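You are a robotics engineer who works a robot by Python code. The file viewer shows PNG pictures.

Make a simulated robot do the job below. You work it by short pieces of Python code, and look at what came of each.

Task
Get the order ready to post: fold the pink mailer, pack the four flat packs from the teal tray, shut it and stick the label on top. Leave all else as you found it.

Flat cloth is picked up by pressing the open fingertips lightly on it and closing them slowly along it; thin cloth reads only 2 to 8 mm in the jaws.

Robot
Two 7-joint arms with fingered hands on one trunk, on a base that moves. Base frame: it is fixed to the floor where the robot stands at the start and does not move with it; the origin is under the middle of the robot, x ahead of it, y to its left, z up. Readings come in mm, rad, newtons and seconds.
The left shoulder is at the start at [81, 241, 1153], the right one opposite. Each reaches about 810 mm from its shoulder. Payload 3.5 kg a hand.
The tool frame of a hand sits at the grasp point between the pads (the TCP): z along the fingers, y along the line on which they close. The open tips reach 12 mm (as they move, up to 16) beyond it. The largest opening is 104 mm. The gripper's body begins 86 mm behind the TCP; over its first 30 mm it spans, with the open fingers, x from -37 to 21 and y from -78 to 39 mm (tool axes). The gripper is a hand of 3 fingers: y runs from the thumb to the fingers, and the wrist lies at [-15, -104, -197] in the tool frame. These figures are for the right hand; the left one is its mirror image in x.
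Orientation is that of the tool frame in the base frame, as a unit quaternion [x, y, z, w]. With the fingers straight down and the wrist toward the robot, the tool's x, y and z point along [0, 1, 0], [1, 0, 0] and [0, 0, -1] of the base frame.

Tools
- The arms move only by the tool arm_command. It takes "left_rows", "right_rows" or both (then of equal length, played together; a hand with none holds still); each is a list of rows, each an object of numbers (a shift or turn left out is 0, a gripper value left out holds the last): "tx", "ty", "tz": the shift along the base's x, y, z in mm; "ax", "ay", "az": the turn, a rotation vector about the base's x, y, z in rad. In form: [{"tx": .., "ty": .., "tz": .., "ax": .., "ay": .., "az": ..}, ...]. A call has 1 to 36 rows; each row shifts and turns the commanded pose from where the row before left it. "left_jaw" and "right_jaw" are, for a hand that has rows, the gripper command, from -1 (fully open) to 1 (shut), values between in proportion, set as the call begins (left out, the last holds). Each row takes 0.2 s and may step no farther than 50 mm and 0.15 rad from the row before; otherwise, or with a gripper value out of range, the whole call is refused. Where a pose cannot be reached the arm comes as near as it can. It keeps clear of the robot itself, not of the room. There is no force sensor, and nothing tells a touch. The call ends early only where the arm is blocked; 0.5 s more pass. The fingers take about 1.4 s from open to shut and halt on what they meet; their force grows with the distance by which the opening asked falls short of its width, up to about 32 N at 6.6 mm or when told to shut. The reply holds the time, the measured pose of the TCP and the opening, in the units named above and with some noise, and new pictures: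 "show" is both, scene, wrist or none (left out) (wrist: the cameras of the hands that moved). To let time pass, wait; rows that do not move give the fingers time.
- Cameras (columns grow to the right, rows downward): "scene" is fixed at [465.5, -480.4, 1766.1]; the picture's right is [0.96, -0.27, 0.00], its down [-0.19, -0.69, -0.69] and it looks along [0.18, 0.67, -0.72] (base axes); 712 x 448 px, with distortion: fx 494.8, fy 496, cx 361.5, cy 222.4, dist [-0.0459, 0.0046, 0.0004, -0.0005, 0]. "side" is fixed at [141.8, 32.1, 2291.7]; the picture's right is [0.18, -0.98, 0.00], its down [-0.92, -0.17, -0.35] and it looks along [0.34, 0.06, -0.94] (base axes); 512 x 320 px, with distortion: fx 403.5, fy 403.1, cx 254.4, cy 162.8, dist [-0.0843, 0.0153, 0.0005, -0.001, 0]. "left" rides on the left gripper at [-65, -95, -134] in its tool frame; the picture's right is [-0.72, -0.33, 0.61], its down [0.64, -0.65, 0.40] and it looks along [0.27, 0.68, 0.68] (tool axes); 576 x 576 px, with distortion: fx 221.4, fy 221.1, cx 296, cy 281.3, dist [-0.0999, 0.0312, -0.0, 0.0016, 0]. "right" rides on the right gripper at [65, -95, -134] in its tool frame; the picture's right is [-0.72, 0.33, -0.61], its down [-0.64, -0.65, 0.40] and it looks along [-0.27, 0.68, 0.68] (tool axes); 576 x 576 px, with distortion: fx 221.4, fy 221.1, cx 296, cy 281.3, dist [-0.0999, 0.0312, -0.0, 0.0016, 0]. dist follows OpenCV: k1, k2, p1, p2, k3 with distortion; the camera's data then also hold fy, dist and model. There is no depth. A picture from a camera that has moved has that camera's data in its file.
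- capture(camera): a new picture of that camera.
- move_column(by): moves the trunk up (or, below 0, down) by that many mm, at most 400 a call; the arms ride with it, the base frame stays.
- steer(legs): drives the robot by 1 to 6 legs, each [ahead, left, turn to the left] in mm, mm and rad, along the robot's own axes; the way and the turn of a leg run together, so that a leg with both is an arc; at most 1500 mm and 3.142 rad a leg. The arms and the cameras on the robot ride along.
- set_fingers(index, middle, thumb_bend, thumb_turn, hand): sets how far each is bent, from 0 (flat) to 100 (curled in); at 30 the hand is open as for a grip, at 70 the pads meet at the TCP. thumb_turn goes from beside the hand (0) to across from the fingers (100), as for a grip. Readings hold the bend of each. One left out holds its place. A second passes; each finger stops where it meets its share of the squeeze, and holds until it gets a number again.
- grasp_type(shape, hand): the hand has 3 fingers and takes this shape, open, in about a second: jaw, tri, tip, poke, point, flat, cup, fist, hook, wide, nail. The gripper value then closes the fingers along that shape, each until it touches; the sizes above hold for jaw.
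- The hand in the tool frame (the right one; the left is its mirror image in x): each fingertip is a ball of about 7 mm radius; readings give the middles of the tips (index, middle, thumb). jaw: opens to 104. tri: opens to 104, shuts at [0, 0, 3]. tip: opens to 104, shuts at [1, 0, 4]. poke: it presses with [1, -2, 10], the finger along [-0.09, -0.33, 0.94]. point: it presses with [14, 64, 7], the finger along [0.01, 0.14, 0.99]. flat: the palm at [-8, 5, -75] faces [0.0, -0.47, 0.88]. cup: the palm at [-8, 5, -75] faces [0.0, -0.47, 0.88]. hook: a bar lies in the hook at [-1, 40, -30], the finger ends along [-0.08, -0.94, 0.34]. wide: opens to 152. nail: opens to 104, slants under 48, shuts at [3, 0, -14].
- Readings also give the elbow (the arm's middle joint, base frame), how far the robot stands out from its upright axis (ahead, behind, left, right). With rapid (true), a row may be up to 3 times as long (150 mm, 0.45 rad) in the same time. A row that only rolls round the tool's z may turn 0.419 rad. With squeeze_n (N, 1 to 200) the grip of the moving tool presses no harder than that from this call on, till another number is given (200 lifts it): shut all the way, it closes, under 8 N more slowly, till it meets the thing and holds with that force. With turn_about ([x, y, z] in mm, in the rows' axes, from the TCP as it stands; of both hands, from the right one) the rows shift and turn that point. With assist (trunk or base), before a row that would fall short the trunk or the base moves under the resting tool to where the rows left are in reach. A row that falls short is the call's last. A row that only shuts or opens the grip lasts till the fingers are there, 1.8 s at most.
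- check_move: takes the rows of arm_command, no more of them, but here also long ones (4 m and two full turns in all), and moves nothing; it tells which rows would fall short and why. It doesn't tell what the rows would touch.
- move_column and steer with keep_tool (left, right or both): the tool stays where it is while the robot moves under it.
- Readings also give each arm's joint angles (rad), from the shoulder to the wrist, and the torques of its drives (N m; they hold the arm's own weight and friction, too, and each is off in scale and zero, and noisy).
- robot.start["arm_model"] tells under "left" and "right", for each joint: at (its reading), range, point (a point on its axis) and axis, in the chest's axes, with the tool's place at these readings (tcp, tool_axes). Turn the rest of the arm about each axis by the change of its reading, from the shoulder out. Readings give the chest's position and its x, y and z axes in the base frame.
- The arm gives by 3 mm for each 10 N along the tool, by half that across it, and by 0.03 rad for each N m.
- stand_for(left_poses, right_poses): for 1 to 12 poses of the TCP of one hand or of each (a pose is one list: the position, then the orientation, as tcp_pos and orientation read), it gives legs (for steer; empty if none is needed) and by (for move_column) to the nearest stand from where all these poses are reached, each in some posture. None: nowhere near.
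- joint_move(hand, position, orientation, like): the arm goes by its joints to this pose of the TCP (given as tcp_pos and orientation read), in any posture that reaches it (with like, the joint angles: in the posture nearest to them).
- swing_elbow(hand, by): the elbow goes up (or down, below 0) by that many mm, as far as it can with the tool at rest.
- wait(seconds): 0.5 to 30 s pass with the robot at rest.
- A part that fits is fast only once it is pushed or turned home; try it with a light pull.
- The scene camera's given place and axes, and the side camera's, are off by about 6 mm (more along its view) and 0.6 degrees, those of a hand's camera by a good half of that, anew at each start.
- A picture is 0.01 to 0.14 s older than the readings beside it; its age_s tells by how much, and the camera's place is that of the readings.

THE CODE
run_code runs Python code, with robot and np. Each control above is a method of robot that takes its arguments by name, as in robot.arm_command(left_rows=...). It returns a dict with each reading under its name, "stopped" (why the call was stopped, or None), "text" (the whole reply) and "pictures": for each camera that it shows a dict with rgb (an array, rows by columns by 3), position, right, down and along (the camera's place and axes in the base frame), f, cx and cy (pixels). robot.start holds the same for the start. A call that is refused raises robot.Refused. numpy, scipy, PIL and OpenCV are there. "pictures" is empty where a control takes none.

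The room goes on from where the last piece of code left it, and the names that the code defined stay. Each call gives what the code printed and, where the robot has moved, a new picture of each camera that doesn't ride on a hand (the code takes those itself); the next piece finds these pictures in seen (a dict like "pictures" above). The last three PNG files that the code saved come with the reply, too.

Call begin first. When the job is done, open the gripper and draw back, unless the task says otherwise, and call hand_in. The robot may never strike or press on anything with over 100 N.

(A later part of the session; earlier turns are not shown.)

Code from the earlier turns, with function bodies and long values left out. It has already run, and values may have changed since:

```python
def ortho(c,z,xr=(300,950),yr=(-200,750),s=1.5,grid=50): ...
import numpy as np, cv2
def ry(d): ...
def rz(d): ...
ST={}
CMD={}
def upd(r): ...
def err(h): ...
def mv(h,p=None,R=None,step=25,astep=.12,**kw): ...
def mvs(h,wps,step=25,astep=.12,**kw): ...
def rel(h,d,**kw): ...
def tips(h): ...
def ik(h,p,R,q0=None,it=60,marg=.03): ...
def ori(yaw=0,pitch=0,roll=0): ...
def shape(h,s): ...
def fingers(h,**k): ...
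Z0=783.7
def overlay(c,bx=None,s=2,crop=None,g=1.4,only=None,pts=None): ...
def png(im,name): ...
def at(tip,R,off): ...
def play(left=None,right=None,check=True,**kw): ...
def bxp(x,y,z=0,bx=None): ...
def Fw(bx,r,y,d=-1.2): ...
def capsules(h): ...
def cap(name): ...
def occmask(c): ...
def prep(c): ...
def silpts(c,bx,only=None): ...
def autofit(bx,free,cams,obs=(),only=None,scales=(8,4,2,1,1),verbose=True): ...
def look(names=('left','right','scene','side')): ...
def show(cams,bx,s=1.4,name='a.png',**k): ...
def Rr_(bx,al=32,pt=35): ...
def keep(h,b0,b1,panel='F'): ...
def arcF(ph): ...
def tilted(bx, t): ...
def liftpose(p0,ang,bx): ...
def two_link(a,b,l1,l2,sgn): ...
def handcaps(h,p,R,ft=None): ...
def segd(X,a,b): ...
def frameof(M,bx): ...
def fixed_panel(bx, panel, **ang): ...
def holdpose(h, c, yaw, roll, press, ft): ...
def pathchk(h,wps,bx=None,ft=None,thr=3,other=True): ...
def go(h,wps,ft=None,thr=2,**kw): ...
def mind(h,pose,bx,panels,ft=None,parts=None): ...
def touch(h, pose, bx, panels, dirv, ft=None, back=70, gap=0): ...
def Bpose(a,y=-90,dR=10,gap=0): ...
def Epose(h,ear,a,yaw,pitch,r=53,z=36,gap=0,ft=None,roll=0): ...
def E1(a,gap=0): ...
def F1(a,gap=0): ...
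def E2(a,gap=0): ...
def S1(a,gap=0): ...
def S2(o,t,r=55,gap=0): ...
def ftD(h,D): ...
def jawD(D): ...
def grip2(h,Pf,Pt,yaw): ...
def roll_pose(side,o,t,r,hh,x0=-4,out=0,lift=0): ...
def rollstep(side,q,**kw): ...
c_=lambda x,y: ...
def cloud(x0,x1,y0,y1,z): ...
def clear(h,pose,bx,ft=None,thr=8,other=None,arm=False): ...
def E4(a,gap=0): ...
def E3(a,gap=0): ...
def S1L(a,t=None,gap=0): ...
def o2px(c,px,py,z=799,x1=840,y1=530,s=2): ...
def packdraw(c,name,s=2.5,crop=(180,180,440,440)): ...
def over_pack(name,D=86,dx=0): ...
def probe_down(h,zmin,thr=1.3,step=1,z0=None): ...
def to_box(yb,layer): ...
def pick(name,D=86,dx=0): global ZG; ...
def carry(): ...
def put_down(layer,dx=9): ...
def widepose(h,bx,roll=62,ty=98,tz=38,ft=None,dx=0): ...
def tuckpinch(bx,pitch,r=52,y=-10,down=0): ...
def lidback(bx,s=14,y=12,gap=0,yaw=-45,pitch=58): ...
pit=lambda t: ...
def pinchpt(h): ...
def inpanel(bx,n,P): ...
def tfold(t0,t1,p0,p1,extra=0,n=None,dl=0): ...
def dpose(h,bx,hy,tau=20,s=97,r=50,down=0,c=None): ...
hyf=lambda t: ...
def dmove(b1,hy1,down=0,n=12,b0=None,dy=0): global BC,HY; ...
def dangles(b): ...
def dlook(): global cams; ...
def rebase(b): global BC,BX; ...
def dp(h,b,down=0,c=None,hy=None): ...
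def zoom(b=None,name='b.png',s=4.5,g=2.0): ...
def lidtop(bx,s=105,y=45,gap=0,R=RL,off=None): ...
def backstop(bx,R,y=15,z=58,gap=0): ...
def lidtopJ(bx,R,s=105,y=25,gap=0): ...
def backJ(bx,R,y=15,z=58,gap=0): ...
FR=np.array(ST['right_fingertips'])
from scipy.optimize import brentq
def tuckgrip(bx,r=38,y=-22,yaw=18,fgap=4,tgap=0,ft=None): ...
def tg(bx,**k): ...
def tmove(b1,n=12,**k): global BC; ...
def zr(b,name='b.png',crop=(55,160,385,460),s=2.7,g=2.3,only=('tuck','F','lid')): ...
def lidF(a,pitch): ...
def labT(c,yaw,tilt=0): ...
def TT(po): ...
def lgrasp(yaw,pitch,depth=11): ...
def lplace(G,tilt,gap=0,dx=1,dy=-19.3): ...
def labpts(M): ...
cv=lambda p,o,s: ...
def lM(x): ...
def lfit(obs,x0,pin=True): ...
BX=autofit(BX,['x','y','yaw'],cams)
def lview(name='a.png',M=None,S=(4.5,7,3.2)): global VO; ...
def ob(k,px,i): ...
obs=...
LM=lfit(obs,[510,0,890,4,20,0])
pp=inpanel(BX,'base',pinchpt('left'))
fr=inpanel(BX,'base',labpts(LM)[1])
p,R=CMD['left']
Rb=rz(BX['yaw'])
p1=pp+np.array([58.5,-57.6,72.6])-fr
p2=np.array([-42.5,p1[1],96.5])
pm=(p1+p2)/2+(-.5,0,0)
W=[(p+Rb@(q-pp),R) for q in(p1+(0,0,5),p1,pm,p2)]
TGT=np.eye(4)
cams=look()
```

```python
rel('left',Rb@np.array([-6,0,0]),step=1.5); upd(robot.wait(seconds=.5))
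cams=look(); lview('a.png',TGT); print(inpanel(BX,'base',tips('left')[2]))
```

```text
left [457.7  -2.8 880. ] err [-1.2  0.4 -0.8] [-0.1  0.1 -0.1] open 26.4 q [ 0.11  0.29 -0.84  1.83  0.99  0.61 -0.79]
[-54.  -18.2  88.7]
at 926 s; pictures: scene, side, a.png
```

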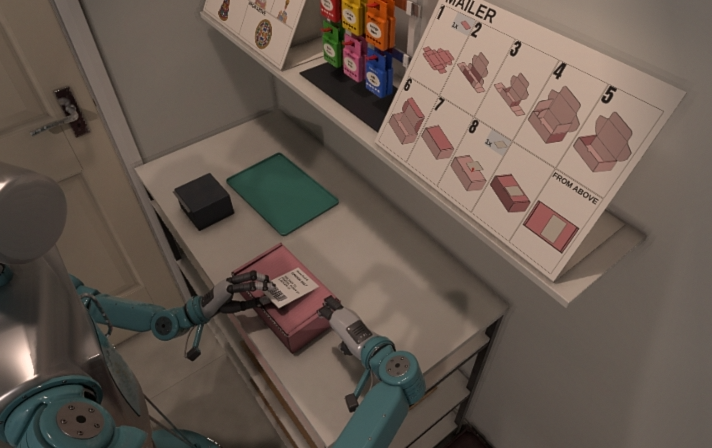

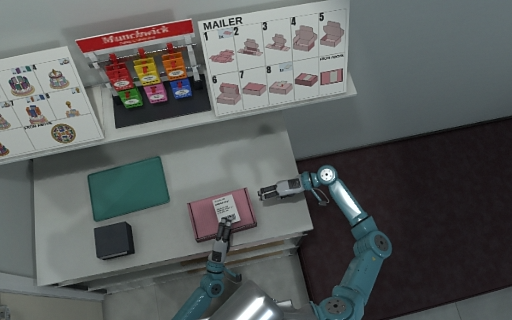

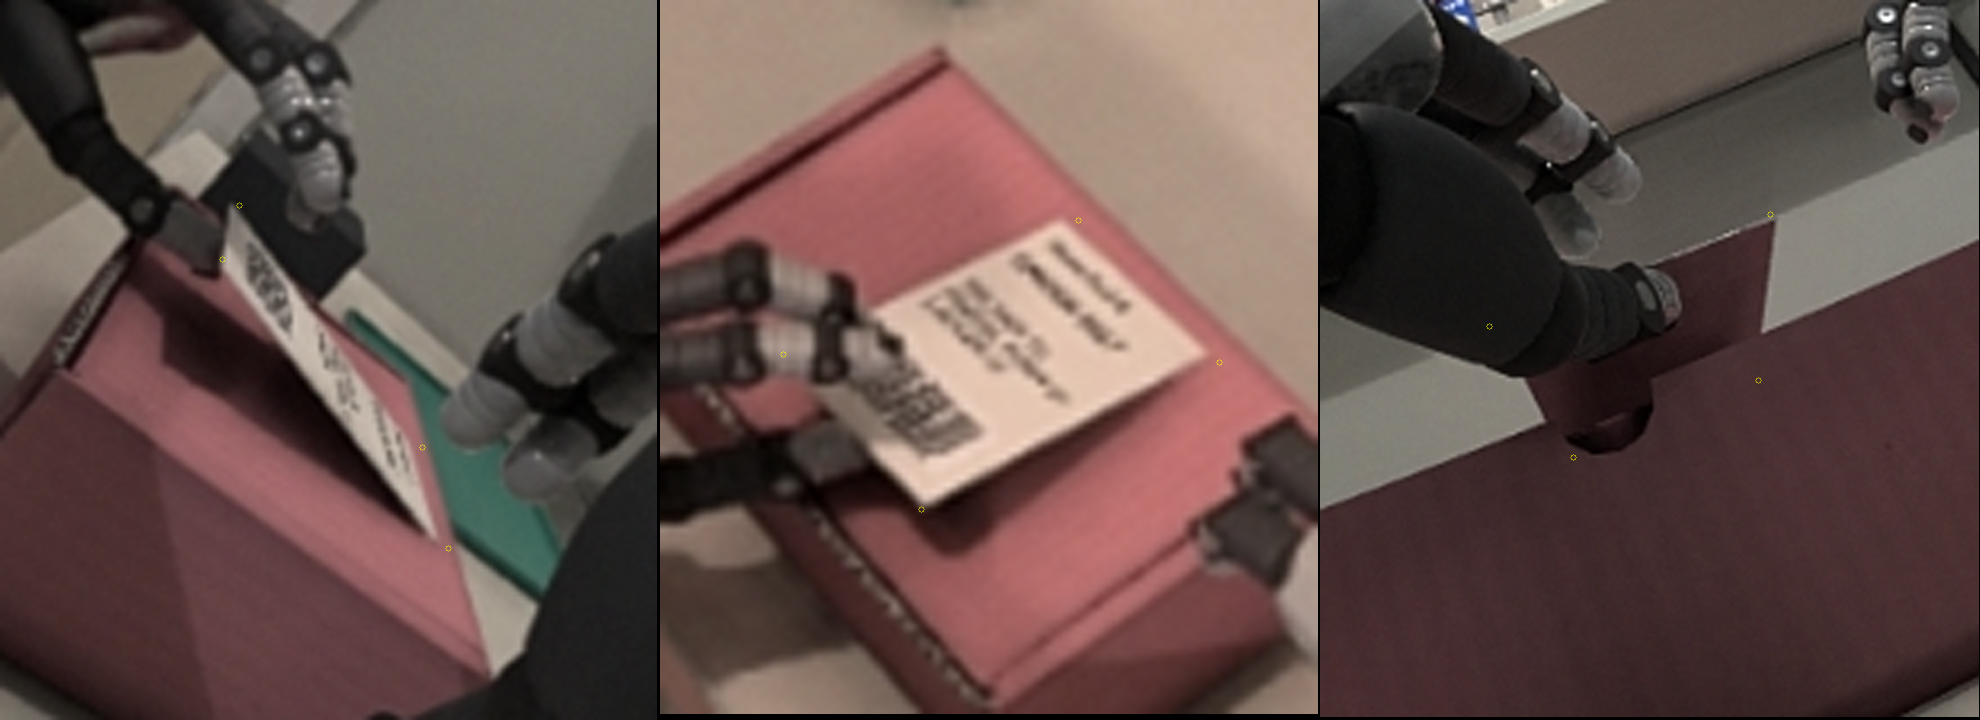

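```python
rel('left',Rb@np.array([-14,0,0]),step=1.5); upd(robot.wait(seconds=.8))
rel('left',(-15,20,45),step=10)
cams=look(); TGT0=np.eye(4); TGT0[:3,:3]=rz(BX['yaw'])@ry(-1.5); TGT0[:3,3]=bxp(1,-19.3,71.2)
lview('a.png',TGT0)
```

```text
left [444.   -2.2 880.5] err [-0.9  2.  -0.3] [-0.   0.1 -0.2] open 27.8 q [ 0.07  0.3  -0.85  1.86  0.98  0.62 -0.81]
left [428.3  17.4 926.4] err [-1.6  1.6  0.6] [-0.   0.1 -0.2] open 27.8 q [-0.03  0.33 -0.76  2.09  1.09  0.49 -0.96]
at 931 s; pictures: scene, side, a.png
```

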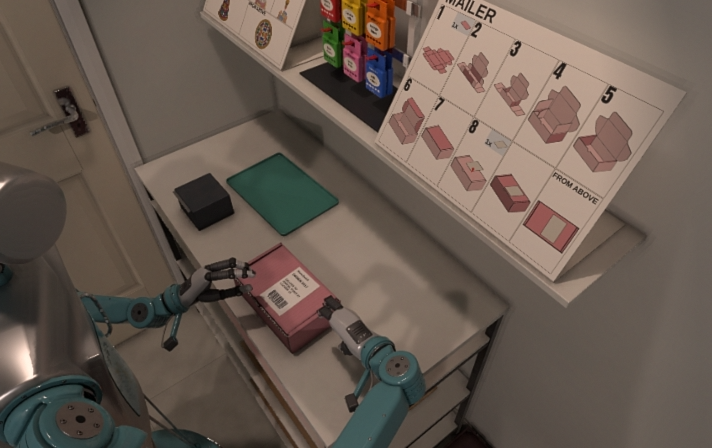

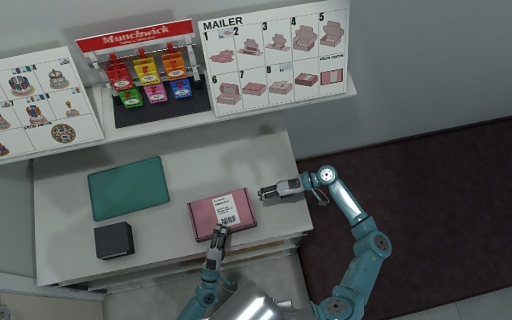

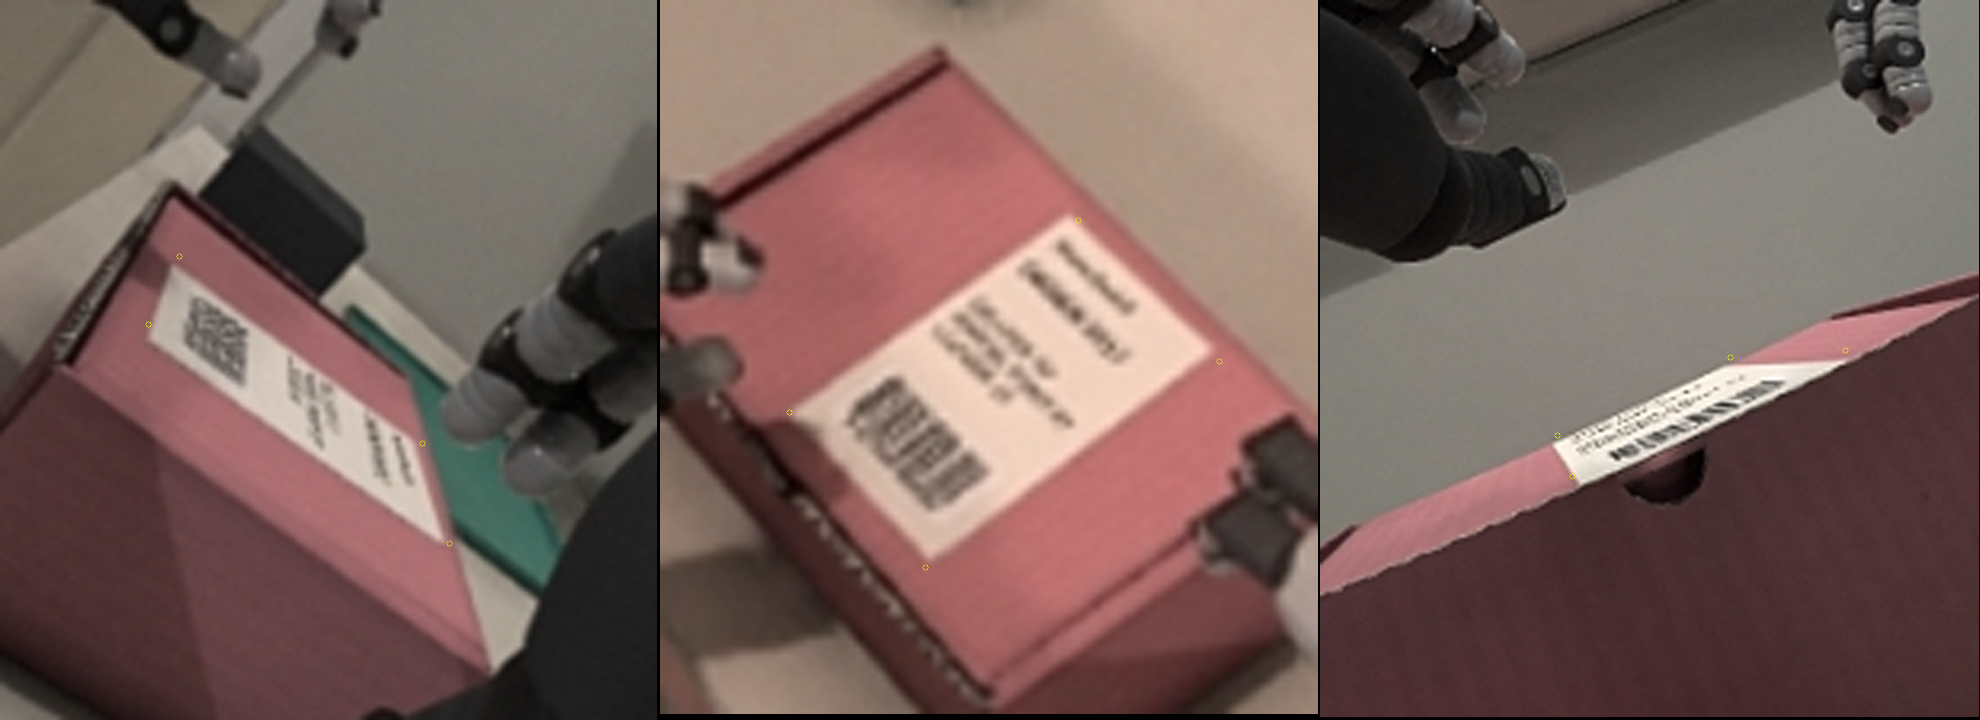

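```python
go('left',[((450,120,960),ori(-40,55)),((490,210,935),ori(-60,40))],ft=ftD('left',50))
play(left=[CMD['left']],left_jaw=-1.,squeeze_n=200)
go('right',[((515,-150,950),ori(70,20))],ft=FR)
play(right=[CMD['right']],squeeze_n=200); shape('right','poke'); offK=np.array(ST['right_fingertips'][0]); print(ST['right_fingertips'])
RK=ori(55,12)
def over(lx,ly,h): return at(bxp(-0.5+lx,-17.5+ly,71+lx*.03+7+h),RK,offK)
def press(lx,ly,depth=2.8,hold=1.0):
    go('right',[over(lx,ly,14)],thr=-1,verbose=False); mv('right',*over(lx,ly,3),step=4,verbose=False); upd(robot.wait(seconds=.5))
    e0=np.clip(err('right')[0][2],-1,1); log=[]
    for hgt in np.arange(1,-9,-1.):
        mv('right',*over(lx,ly,hgt),verbose=False); e=err('right')[0][2]-e0; log.append((float(hgt),round(float(e),1)))
        if e>depth: break
    upd(robot.wait(seconds=hold)); print((lx,ly),log,'final e %.1f'%(err('right')[0][2]-e0),'tip z %.1f'%(tips('right')[0][2]-7-Z0))
    mv('right',*over(lx,ly,14),step=5,verbose=False)
go('right',[(over(0,0,50))],thr=0)
press(0,0,hold=2)
cams=look(); lview('a.png',TGT0)
```

```text
left [487.6 211.2 934.9] err [-2.4  1.2 -0.1] [-0.3 -0.2 -0.2] open 27.8 q [ 0.29  0.65  0.07  1.93  1.72 -1.09 -0.91]
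left [487.8 211.3 934.8] err [-2.2  1.3 -0.2] [-0.2 -0.3 -0. ] open 94.2 q [ 0.29  0.65  0.07  1.93  1.72 -1.08 -0.9 ]
right [ 516.6 -150.7  950. ] err [ 1.6 -0.7  0. ] [-0.  -0.1 -0. ] open 64.2 q [ 1.17  0.97 -0.99  1.82  1.82 -0.87 -0.65]
right [ 516.5 -150.6  949.8] err [ 1.5 -0.6 -0.2] [-0.  -0.1  0.1] open 64.2 q [ 1.17  0.97 -0.99  1.82  1.83 -0.87 -0.65]
[[1.9, 5.3, 3.3], [-10.3, -3.2, -42.1], [11.1, 1.9, -39.3]]
right [509.6  -6.1 914.9] err [-0.1  0.3  1.1] [ 0.  -0.2  0.2] open 0.0 q [ 1.26  0.58 -1.21  1.93  0.96 -0.95  0.33]
(0, 0) [(1.0, 0.8), (0.0, -0.5), (-1.0, 0.5), (-2.0, 1.1), (-3.0, 1.7), (-4.0, 2.7), (-5.0, 3.6)] final e 3.6 tip z 68.9
at 959 s; pictures: scene, side, a.png
```

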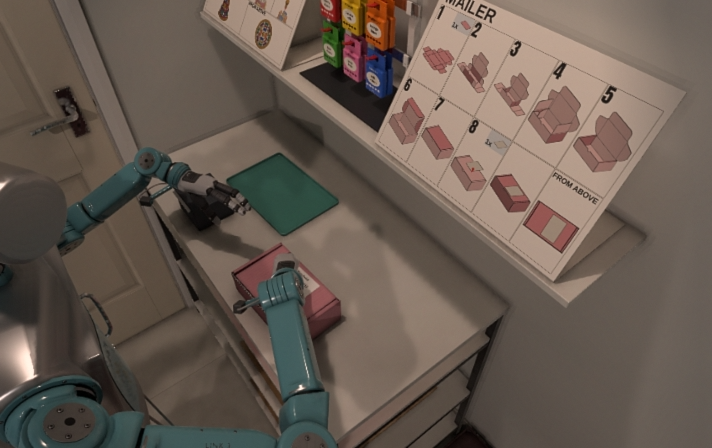

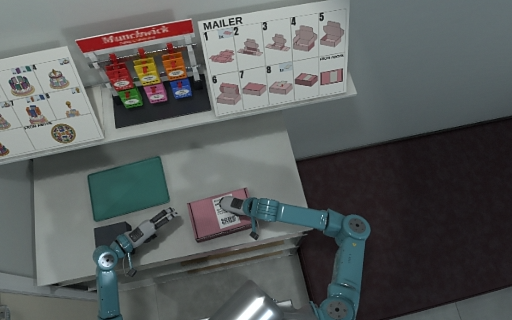

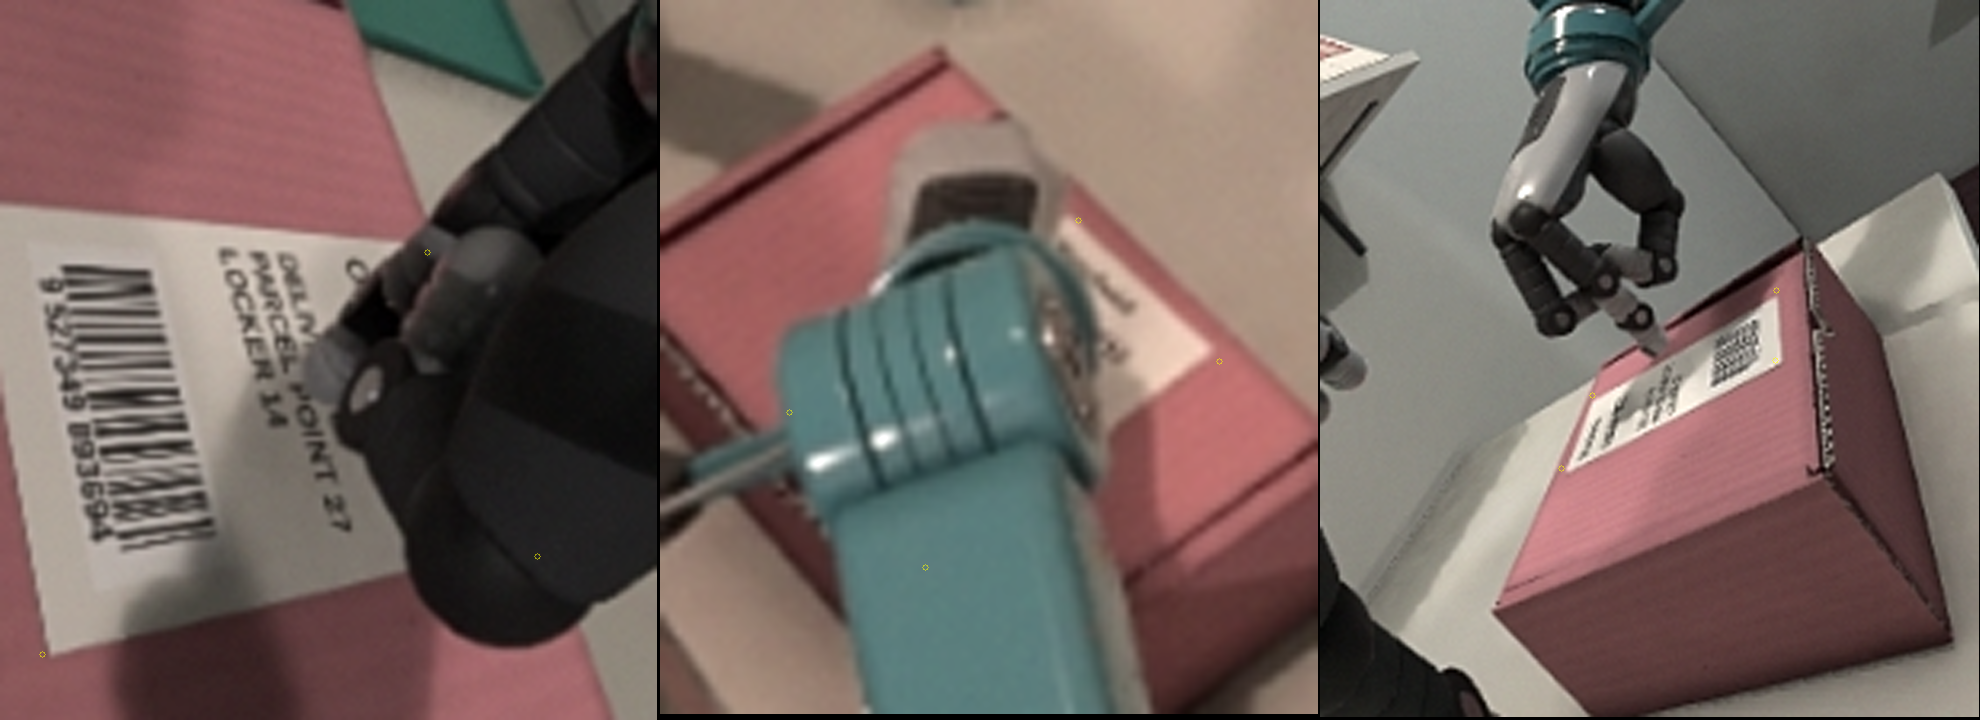

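```python
for lx,ly in[(44,0),(44,26),(0,26),(-44,26),(-44,0),(-44,-26),(0,-26),(44,-26)]:
    press(lx,ly,depth=2.3,hold=1.0)
cams=look(); lview('a.png',TGT0)
```

```text
(44, 0) [(1.0, 0.0), (0.0, 1.1), (-1.0, 0.1), (-2.0, 1.0), (-3.0, 1.8), (-4.0, 2.5)] final e 2.8 tip z 70.5
(44, 26) [(1.0, 0.7), (0.0, -0.2), (-1.0, 0.7), (-2.0, 1.8), (-3.0, 1.0), (-4.0, 2.0), (-5.0, 4.8)] final e 4.6 tip z 70.0
(0, 26) [(1.0, -0.2), (0.0, -0.4), (-1.0, 0.6), (-2.0, 0.8), (-3.0, 1.3), (-4.0, 2.5)] final e 2.5 tip z 68.5
(-44, 26) [(1.0, -0.1), (0.0, -0.7), (-1.0, 0.5), (-2.0, 1.2), (-3.0, 1.9), (-4.0, 2.8)] final e 2.9 tip z 68.3
(-44, 0) [(1.0, -0.7), (0.0, -0.4), (-1.0, -0.4), (-2.0, -0.8), (-3.0, 0.4), (-4.0, 1.4), (-5.0, 1.9), (-6.0, 3.0)] final e 3.2 tip z 66.7
(-44, -26) [(1.0, -1.5), (0.0, -0.1), (-1.0, -1.7), (-2.0, -1.0), (-3.0, 0.0), (-4.0, 0.3), (-5.0, 1.7), (-6.0, -0.8), (-7.0, 0.5), (-8.0, 3.1)] final e 3.2 tip z 67.6
(0, -26) [(1.0, -0.5), (0.0, -0.6), (-1.0, -0.3), (-2.0, 0.7), (-3.0, 1.5), (-4.0, 0.8), (-5.0, 1.7), (-6.0, 3.2)] final e 3.7 tip z 68.2
(44, -26) [(1.0, -0.3), (0.0, -1.1), (-1.0, -0.3), (-2.0, 0.7), (-3.0, 1.6), (-4.0, 2.5)] final e 2.5 tip z 70.2
at 1050 s; pictures: scene, side, a.png
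```

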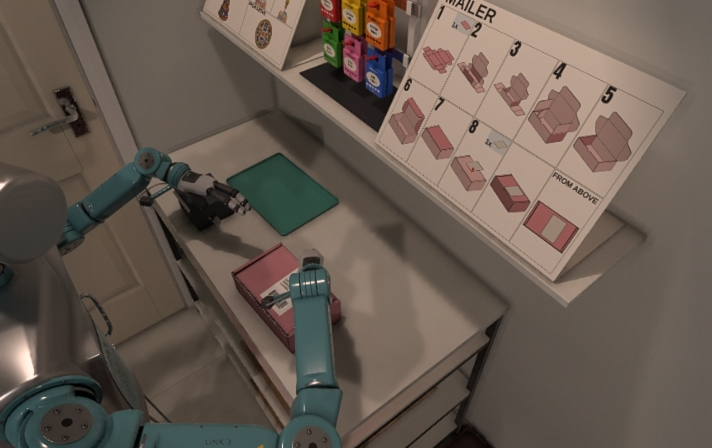

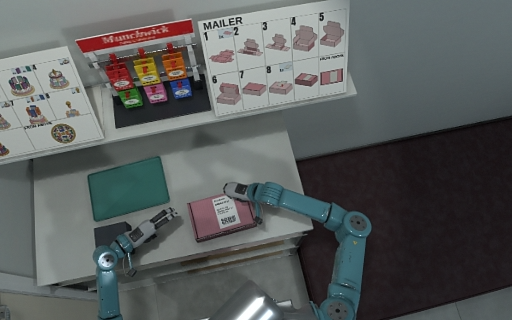

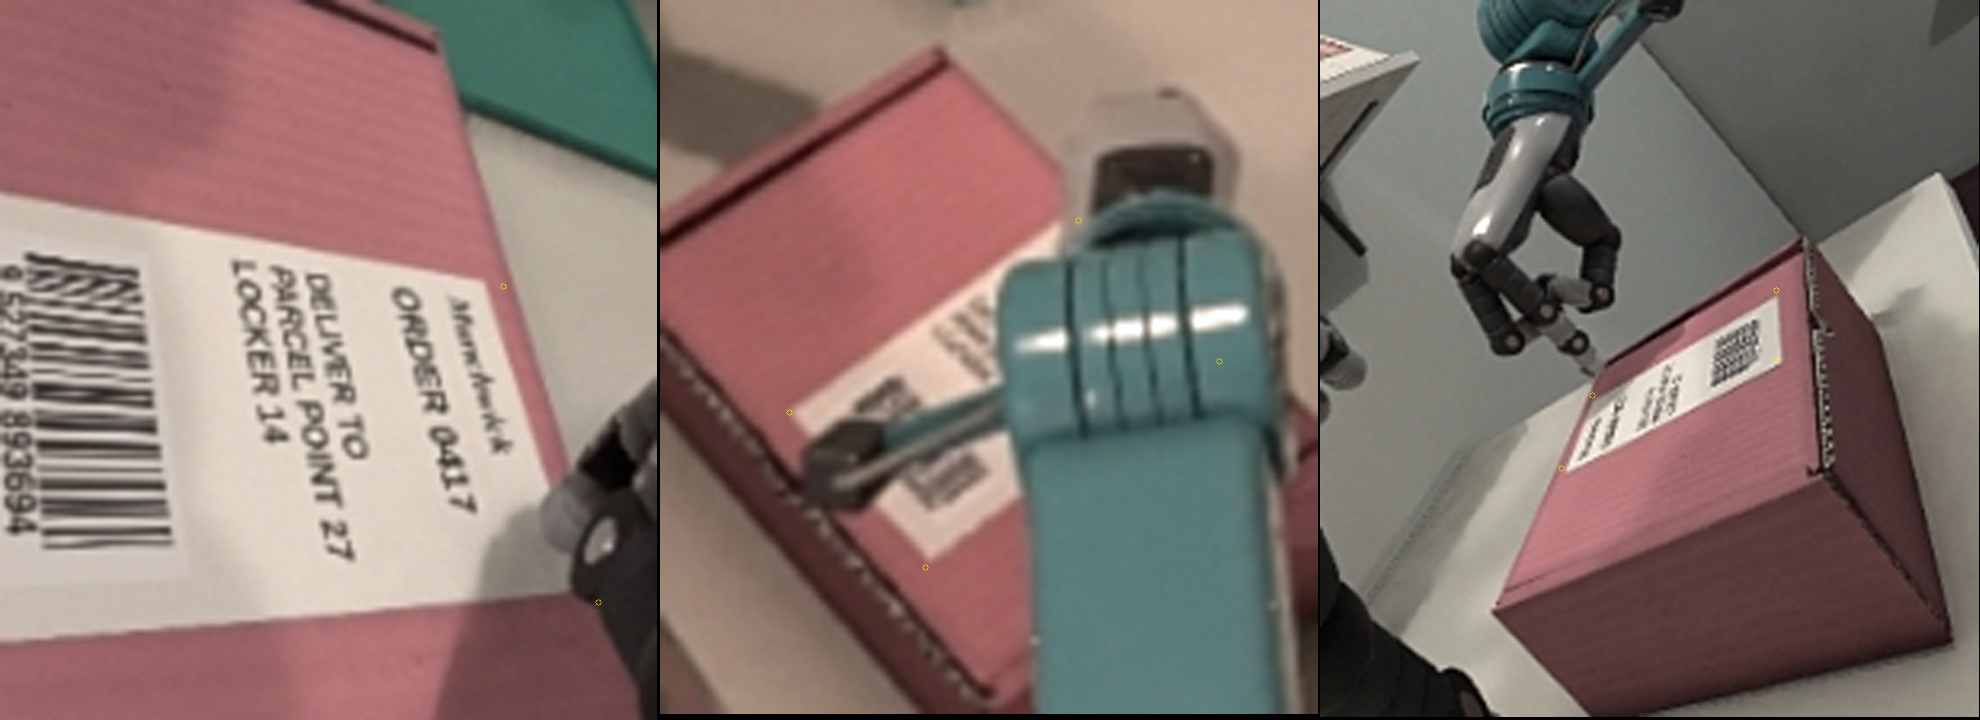

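```python
shape('left','poke'); offKL=np.array(ST['left_fingertips'][0]); RKL=ori(-65,20)
def overL(h): return at(bxp(0,72,71+7+h),RKL,offKL)
go('right',[over(-10,-5,16)],thr=0)
go('left',[overL(45),overL(6)],thr=0,step=15)
mv('left',*overL(-5),step=2)
def labedges(name):
    cr=cap('right'); im=ortho(cr,Z0+70.5,(420,600),(-110,110),s=4,grid=0); return im,cap('side')
im0,_=labedges(0)
mv('right',*over(-10,-5,-3),step=2)
mv('right',*over(-10,-13,-3),step=1); print('side give',err('right')[0],err('left')[0])
mv('right',*over(-10,-13,16),step=4,verbose=False); mv('right',*over(-10,-5,16),step=4)
im1,_=labedges(1)
png(np.hstack([im0,im1]),'a.png'); png(np.clip(128+2*(im1.astype(int)-im0),0,255).astype(np.uint8),'b.png')
```

```text
right [499.4 -13.2 879.3] err [-0.7 -1.  -0.2] [-0.1 -0.1  0.2] open 0.0 q [ 1.21  0.61 -1.26  1.94  0.9  -0.88  0.34]
left [506.6  91.4 870.8] err [-1.8  1.6 -0.3] [-0.1 -0.1  0.2] open 0.0 q [ 0.63  0.52 -0.45  1.87  1.2  -1.13 -0.54]
left [506.8  91.6 861.6] err [-1.6  1.8  1.5] [-0.2 -0.1  0.1] open 0.0 q [ 0.61  0.51 -0.46  1.85  1.2  -1.11 -0.56]
right [499.9 -11.6 861.3] err [-0.2  0.5  0.8] [ 0.1 -0.3  0.3] open 0.0 q [ 1.17  0.61 -1.27  1.91  0.87 -0.85  0.33]
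right [500.4 -19.5 862.1] err [-0.2  0.6  1.6] [ 0.2 -0.2  0.2] open 0.0 q [ 1.17  0.63 -1.27  1.92  0.88 -0.83  0.31]
side give [-0.2  0.6  1.6] [-1.7  1.5  1.7]
right [500.  -12.8 878.7] err [-0.1 -0.7 -0.8] [-0.1  0.   0.1] open 0.0 q [ 1.21  0.61 -1.27  1.93  0.9  -0.87  0.35]
at 1066 s; pictures: scene, side, a.png, b.png
```

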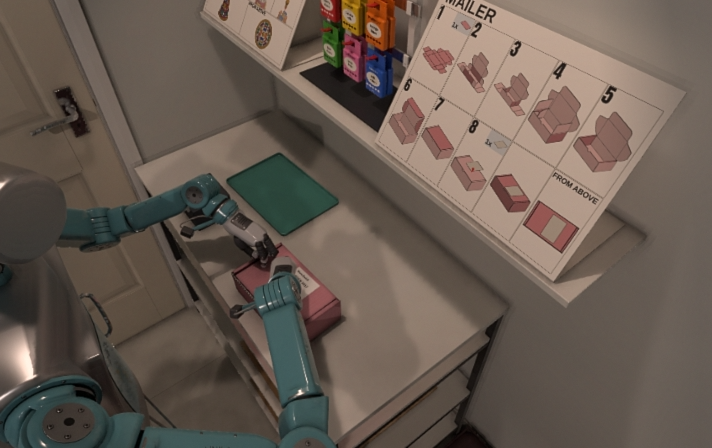

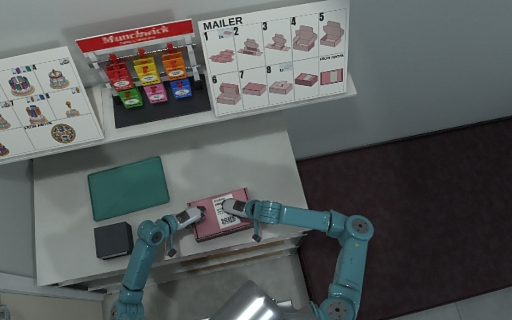

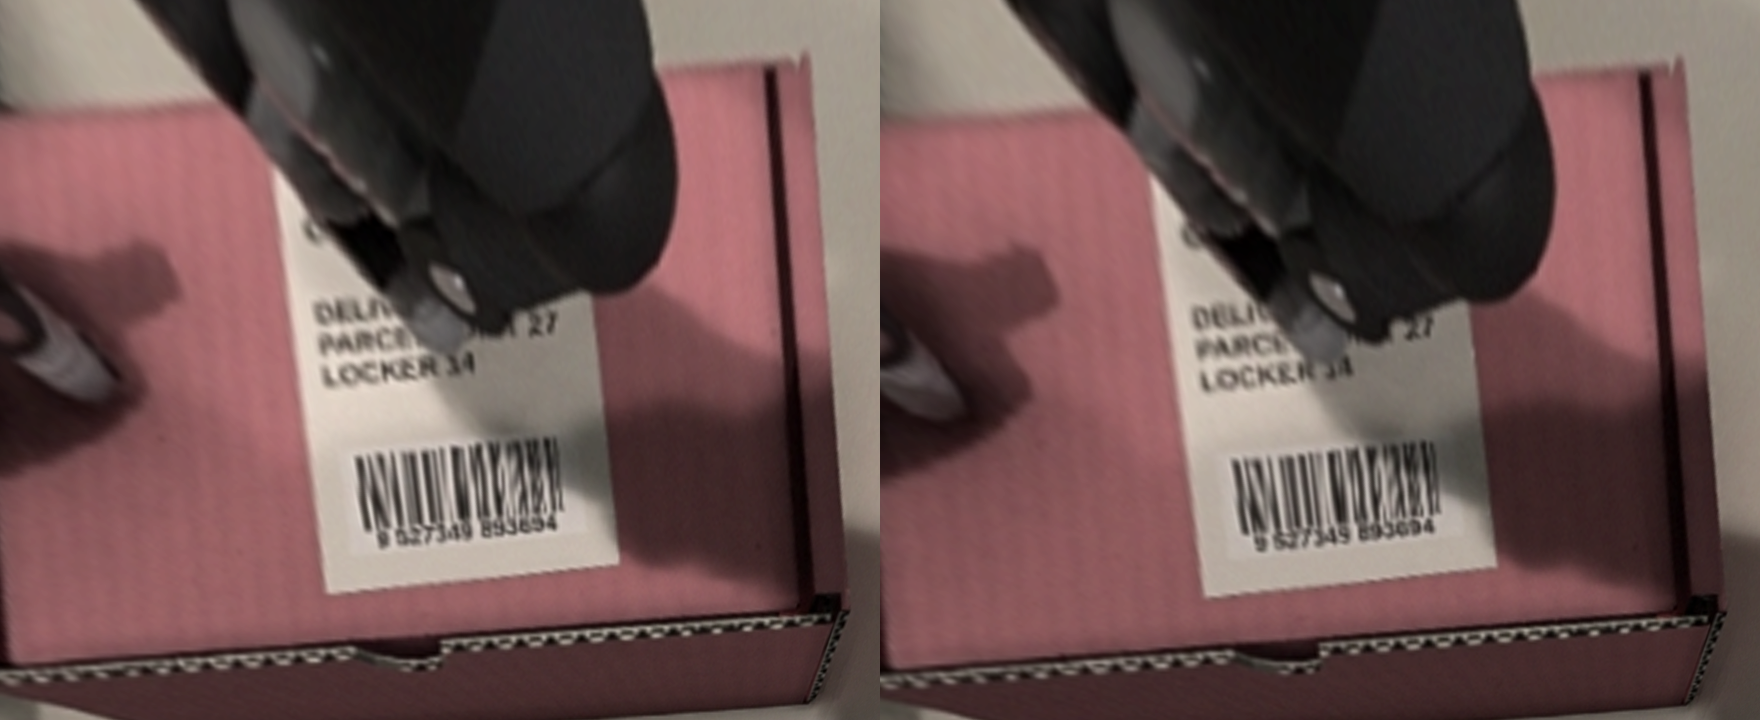

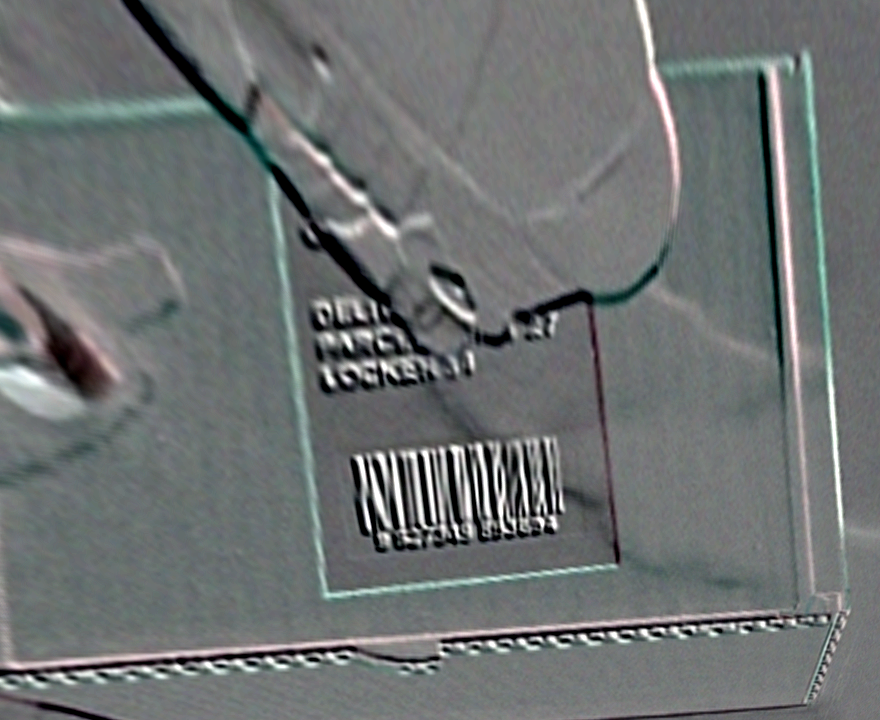

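```python
mv('left',*overL(8),step=4)
go('right',[over(-10,-25,70)],thr=0)
shape('right','flat'); FF=np.array(ST['right_fingertips']); print(FF)
RF=ori(60,-8)
fm=(FF[0]+FF[1])/2
# level the two fingertips
rl=brentq(lambda r:(ori(60,-8,r)@(FF[0]-FF[1]))[2],-40,40); RF=ori(60,-8,rl); print(rl,(FF-fm)@RF.T)
def overF(lx,ly,h): return at(bxp(-0.5+lx,-17.5+ly,71+lx*.03+7+h),RF,fm)
print(clear('right',overF(0,0,0),BX,FF,thr=12,other=CMD['left'])); q,e=ik('right',*overF(0,0,0)); print(q,e)
```

```text
left [507.6  91.5 872.4] err [-0.8  1.7 -0.7] [-0.2 -0.2  0.2] open 0.0 q [ 0.63  0.52 -0.45  1.87  1.21 -1.13 -0.54]
right [500.7 -32.2 933.6] err [-0.7 -0.1  0.1] [-0.  -0.   0.2] open 0.0 q [ 1.31  0.68 -1.21  2.    1.04 -0.95  0.33]
[[  9.7  92.5 -19.9]
 [-11.4  99.9 -12.6]
 [ 44.4  55.5 -46.7]]
-21.376076192037647 [[-11.4   2.9  -0. ]
 [ 11.4  -2.9  -0. ]
 [-65.8  -3.6  16.9]]
midT/lid:1 idxT/lid:1 idx2/lid:11 mid2/lid:11
[ 1.3  0.6 -1.5  2.2  0.7 -1.3  0.4] 1.9654918783870994e-05
at 1069 s; pictures: scene, side
```

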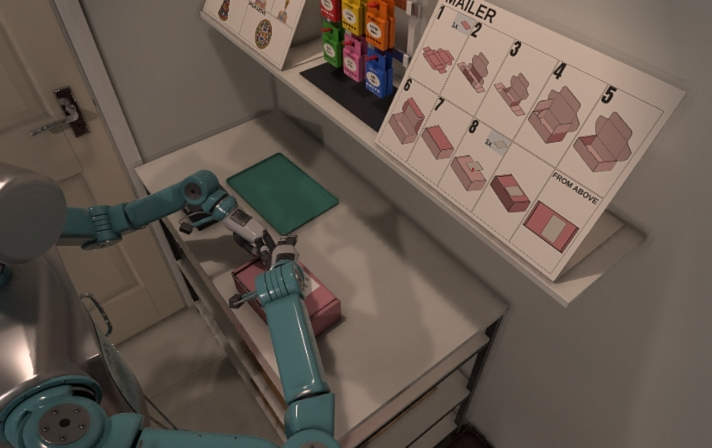

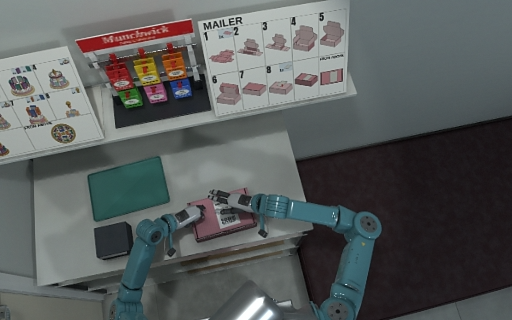

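```python
print(clear('right',CMD['right'],BX,thr=25,other=CMD['left']))
RF=ori(60,6,0); fm=FF[1]
print(clear('right',overF(0,0,0),BX,FF,thr=14))
mv('right',CMD['right'][0]+(-20,-50,0),None,step=15)
stopL=lambda gap,z:at(bxp(10,113.3+7+gap,z),RKL,offKL)
_,s_=touch('left',stopL(0,58),BX,['oL','sL'],-Rb[:,1]); print(s_)
go('left',[stopL(-s_+8,95),stopL(-s_+8,58),stopL(-s_-1.5,58)],thr=-3,step=6)
go('right',[overF(8,-5,40),overF(8,-5,12)],thr=0,step=15)
upd(robot.wait(seconds=.5)); im0,_=labedges(0); s0=cap('scene'); l0=cap('left')
mv('right',*overF(8,-5,-5),step=2); print(ST['right_fingertips'])
mv('right',*overF(8,2,-5),step=1); print('give',err('right')[0],err('left')[0],ST['right_fingertips'])
l1=cap('left')
mv('right',*overF(8,0,12),step=3,verbose=False); mv('right',*overF(8,-5,12),step=3); upd(robot.wait(seconds=.5))
im1,_=labedges(1); l2=cap('left')
png(np.hstack([im0,im1]),'a.png'); png(np.hstack([overlay(c,None,2.2,(240,150,500,420),g=1.3) for c in(l0,l1,l2)]),'b.png')
```

```text
midT/lid:1 idxT/lid:8 mid2/lid:11
right [481.5 -81.1 932.7] err [ 0.1  1.  -0.8] [-0.1 -0.1  0.1] open 0.0 q [ 1.26  0.86 -1.17  2.12  1.12 -0.91  0.26]
-6.093034391989807
left [514.  143.6 843.2] err [-0.9  0.4 -1.9] [-0.3 -0.1  0.2] open 0.0 q [ 0.56  0.58 -0.36  1.77  1.34 -1.12 -0.74]
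right [459.9 -84.3 850.6] err [-1.1 -0.1 -0.4] [-0.1  0.  -0. ] open 0.0 q [ 1.18  0.83 -1.29  2.05  1.07 -0.86  0.14]
right [461.7 -84.7 834. ] err [ 0.7 -0.5  0. ] [-0.1  0.  -0. ] open 0.0 q [ 1.14  0.82 -1.3   2.02  1.04 -0.83  0.13]
[[11.7, 93.1, -21.5], [-10.7, 106.3, -18.9], [39.8, 57.3, -47.2]]
right [460.4 -76.5 832.4] err [-0.2  0.7 -1.6] [-0.1  0.  -0. ] open 0.0 q [ 1.14  0.8  -1.3   2.02  1.02 -0.84  0.15]
give [-0.2  0.7 -1.6] [-0.9  0.6 -2. ] [[11.7, 93.1, -21.5], [-10.7, 106.3, -18.9], [39.8, 57.3, -47.2]]
right [460.8 -84.8 850.7] err [-0.2 -0.5 -0.3] [-0.1 -0.1 -0. ] open 0.0 q [ 1.17  0.83 -1.28  2.05  1.06 -0.87  0.14]
at 1083 s; pictures: scene, side, a.png, b.png
```

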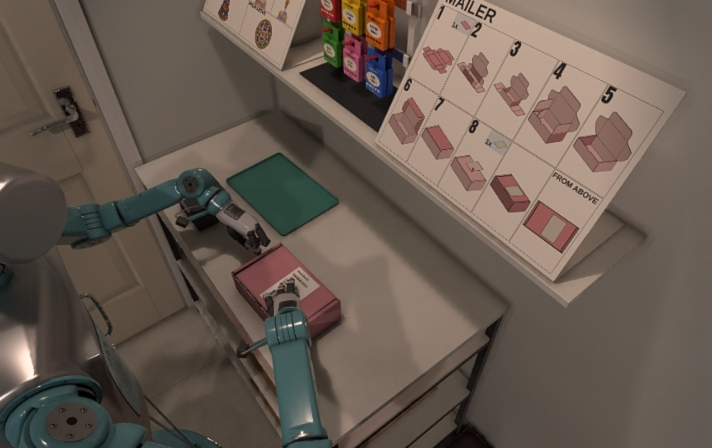

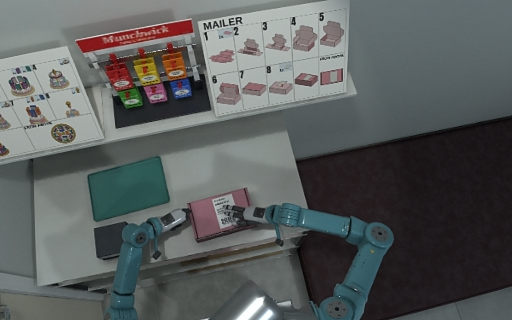

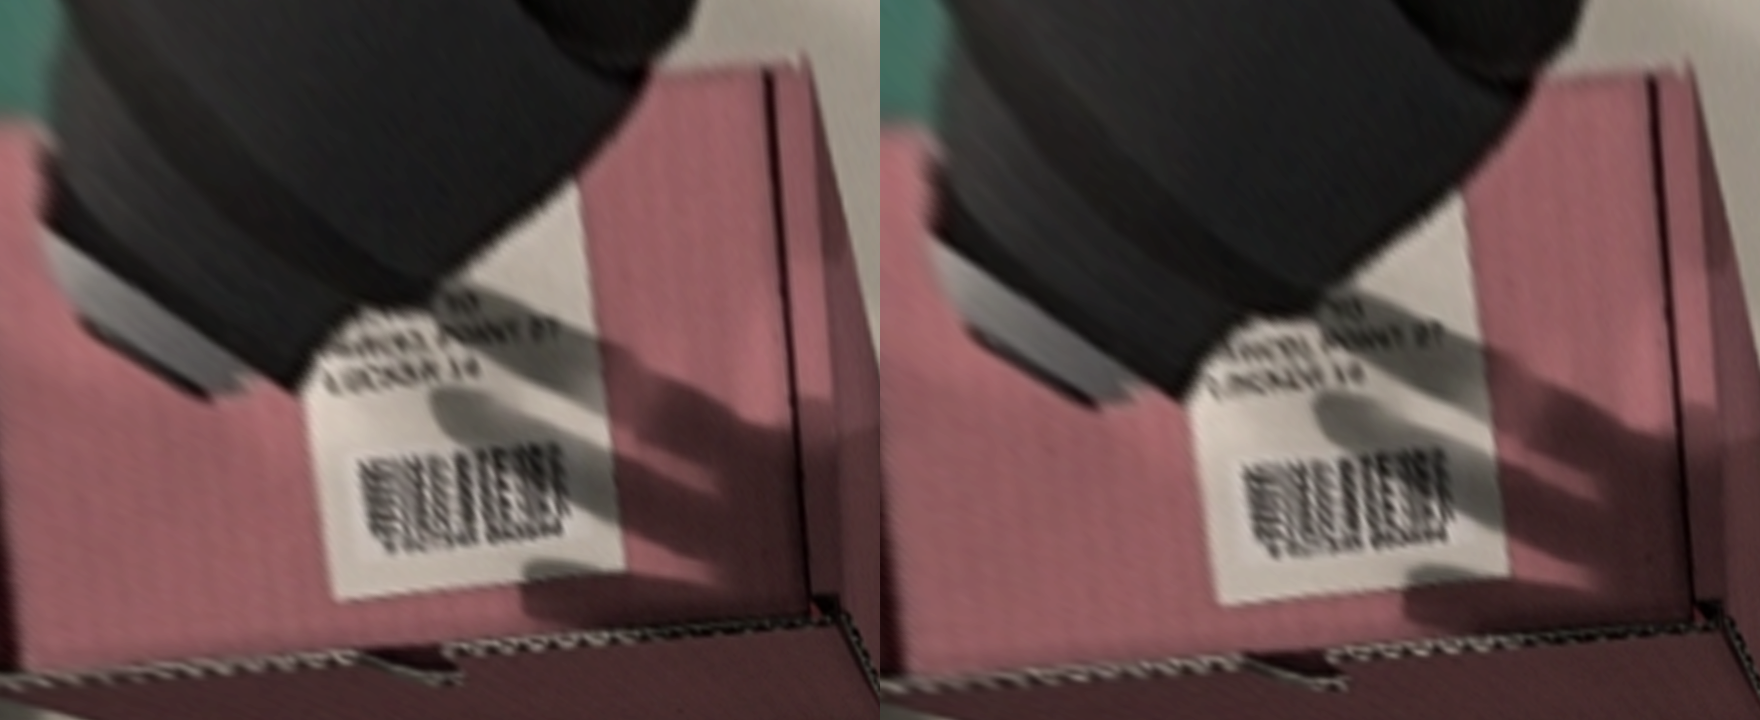

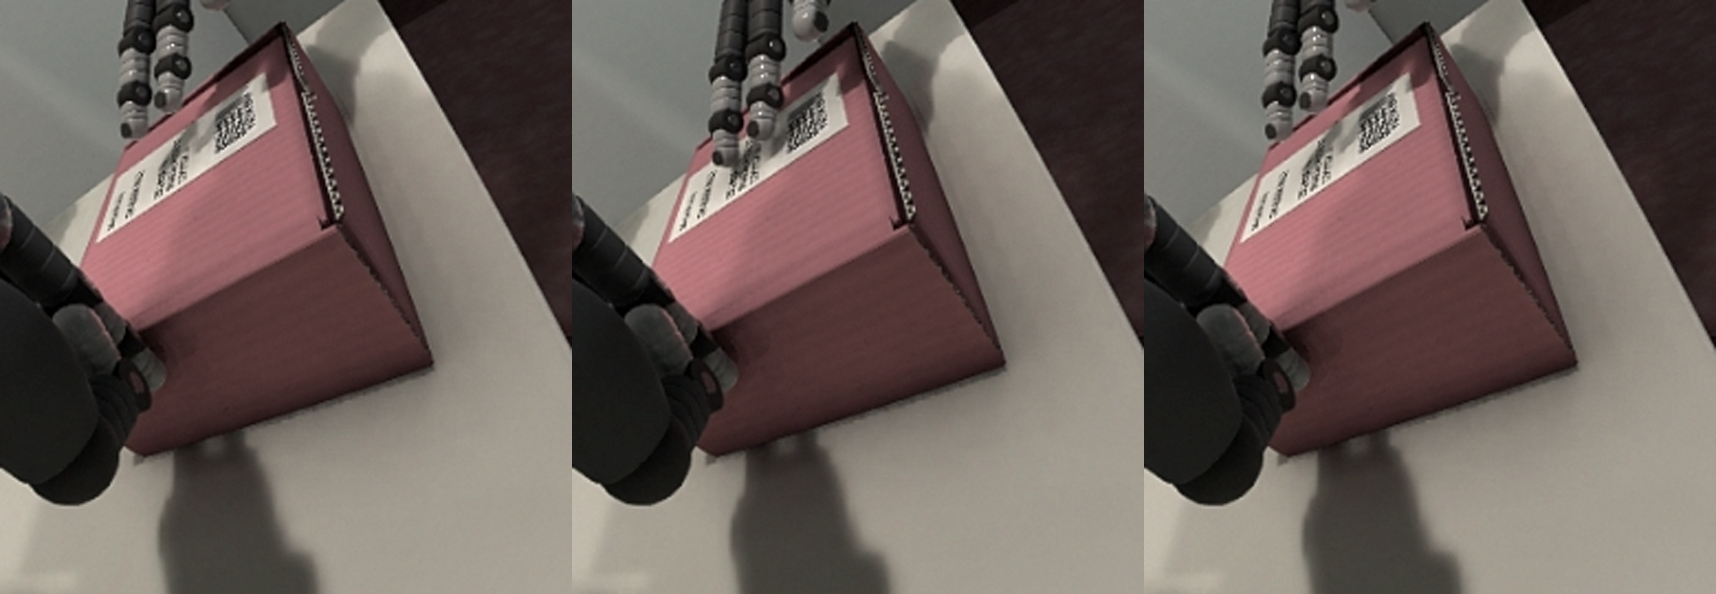

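```python
FF=np.array(ST['right_fingertips']); fm=FF[1]; print(FF,(FF-fm)@RF.T); print(clear('right',overF(8,-5,-3),BX,FF,thr=10))
mv('right',*overF(8,-5,10),step=5); upd(robot.wait(seconds=.5)); im0,_=labedges(0); l0=cap('left')
mv('right',*overF(8,-5,-5),step=2); print(ST['right_fingertips'],tips('right')[1]-(0,0,Z0+7))
mv('right',*overF(8,2,-5),step=1); print('give',err('right')[0],err('left')[0],ST['right_fingertips'],tips('right')[1]-(0,0,Z0+7))
l1=cap('left')
mv('right',*overF(8,0,10),step=3,verbose=False); mv('right',*overF(8,-5,10),step=3); upd(robot.wait(seconds=.5))
im1,_=labedges(1); l2=cap('left')
png(np.hstack([im0,im1]),'a.png'); png(np.hstack([overlay(c,None,2.2,(240,150,500,420),g=1.3) for c in(l0,l1,l2)]),'b.png')
```

```text
[[ 11.7  93.1 -21.5]
 [-10.7 106.3 -18.9]
 [ 39.8  57.3 -47.2]] [[-26.1  -0.4   1.2]
 [  0.    0.    0. ]
 [-69.6 -19.5  23. ]]
midT/lid:-2 idxT/lid:0 mid2/lid:7 idx2/lid:9
right [458.6 -90.3 841. ] err [-0.2 -0.7 -1. ] [-0. -0. -0.] open 0.0 q [ 1.15  0.84 -1.29  2.05  1.06 -0.84  0.13]
right [459.1 -90.4 825.9] err [ 0.3 -0.8 -1.1] [ 0.1 -0.2  0.1] open 0.0 q [ 1.11  0.84 -1.3   2.02  1.03 -0.81  0.11]
[[10.5, 93.8, -21.9], [-10.8, 107.3, -20.2], [39.8, 57.3, -47.2]] [520.5  -5.2  66.9]
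right [459.  -83.6 826.5] err [ 0.7 -1.1 -0.5] [ 0.3 -0.4 -0.3] open 96.3 q [ 1.11  0.82 -1.3   2.02  1.01 -0.81  0.14]
give [ 0.7 -1.1 -0.5] [-0.9  0.5 -1.9] [[12.0, 95.6, -24.8], [-12.0, 105.3, -18.8], [39.8, 57.3, -47.2]] [520.9  -1.1  66.4]
right [458.3 -89.4 840.4] err [-0.5  0.2 -1.6] [-0.2 -0.1  0.1] open 96.3 q [ 1.16  0.84 -1.3   2.05  1.06 -0.83  0.14]
at 1091 s; pictures: scene, side, a.png, b.png
```

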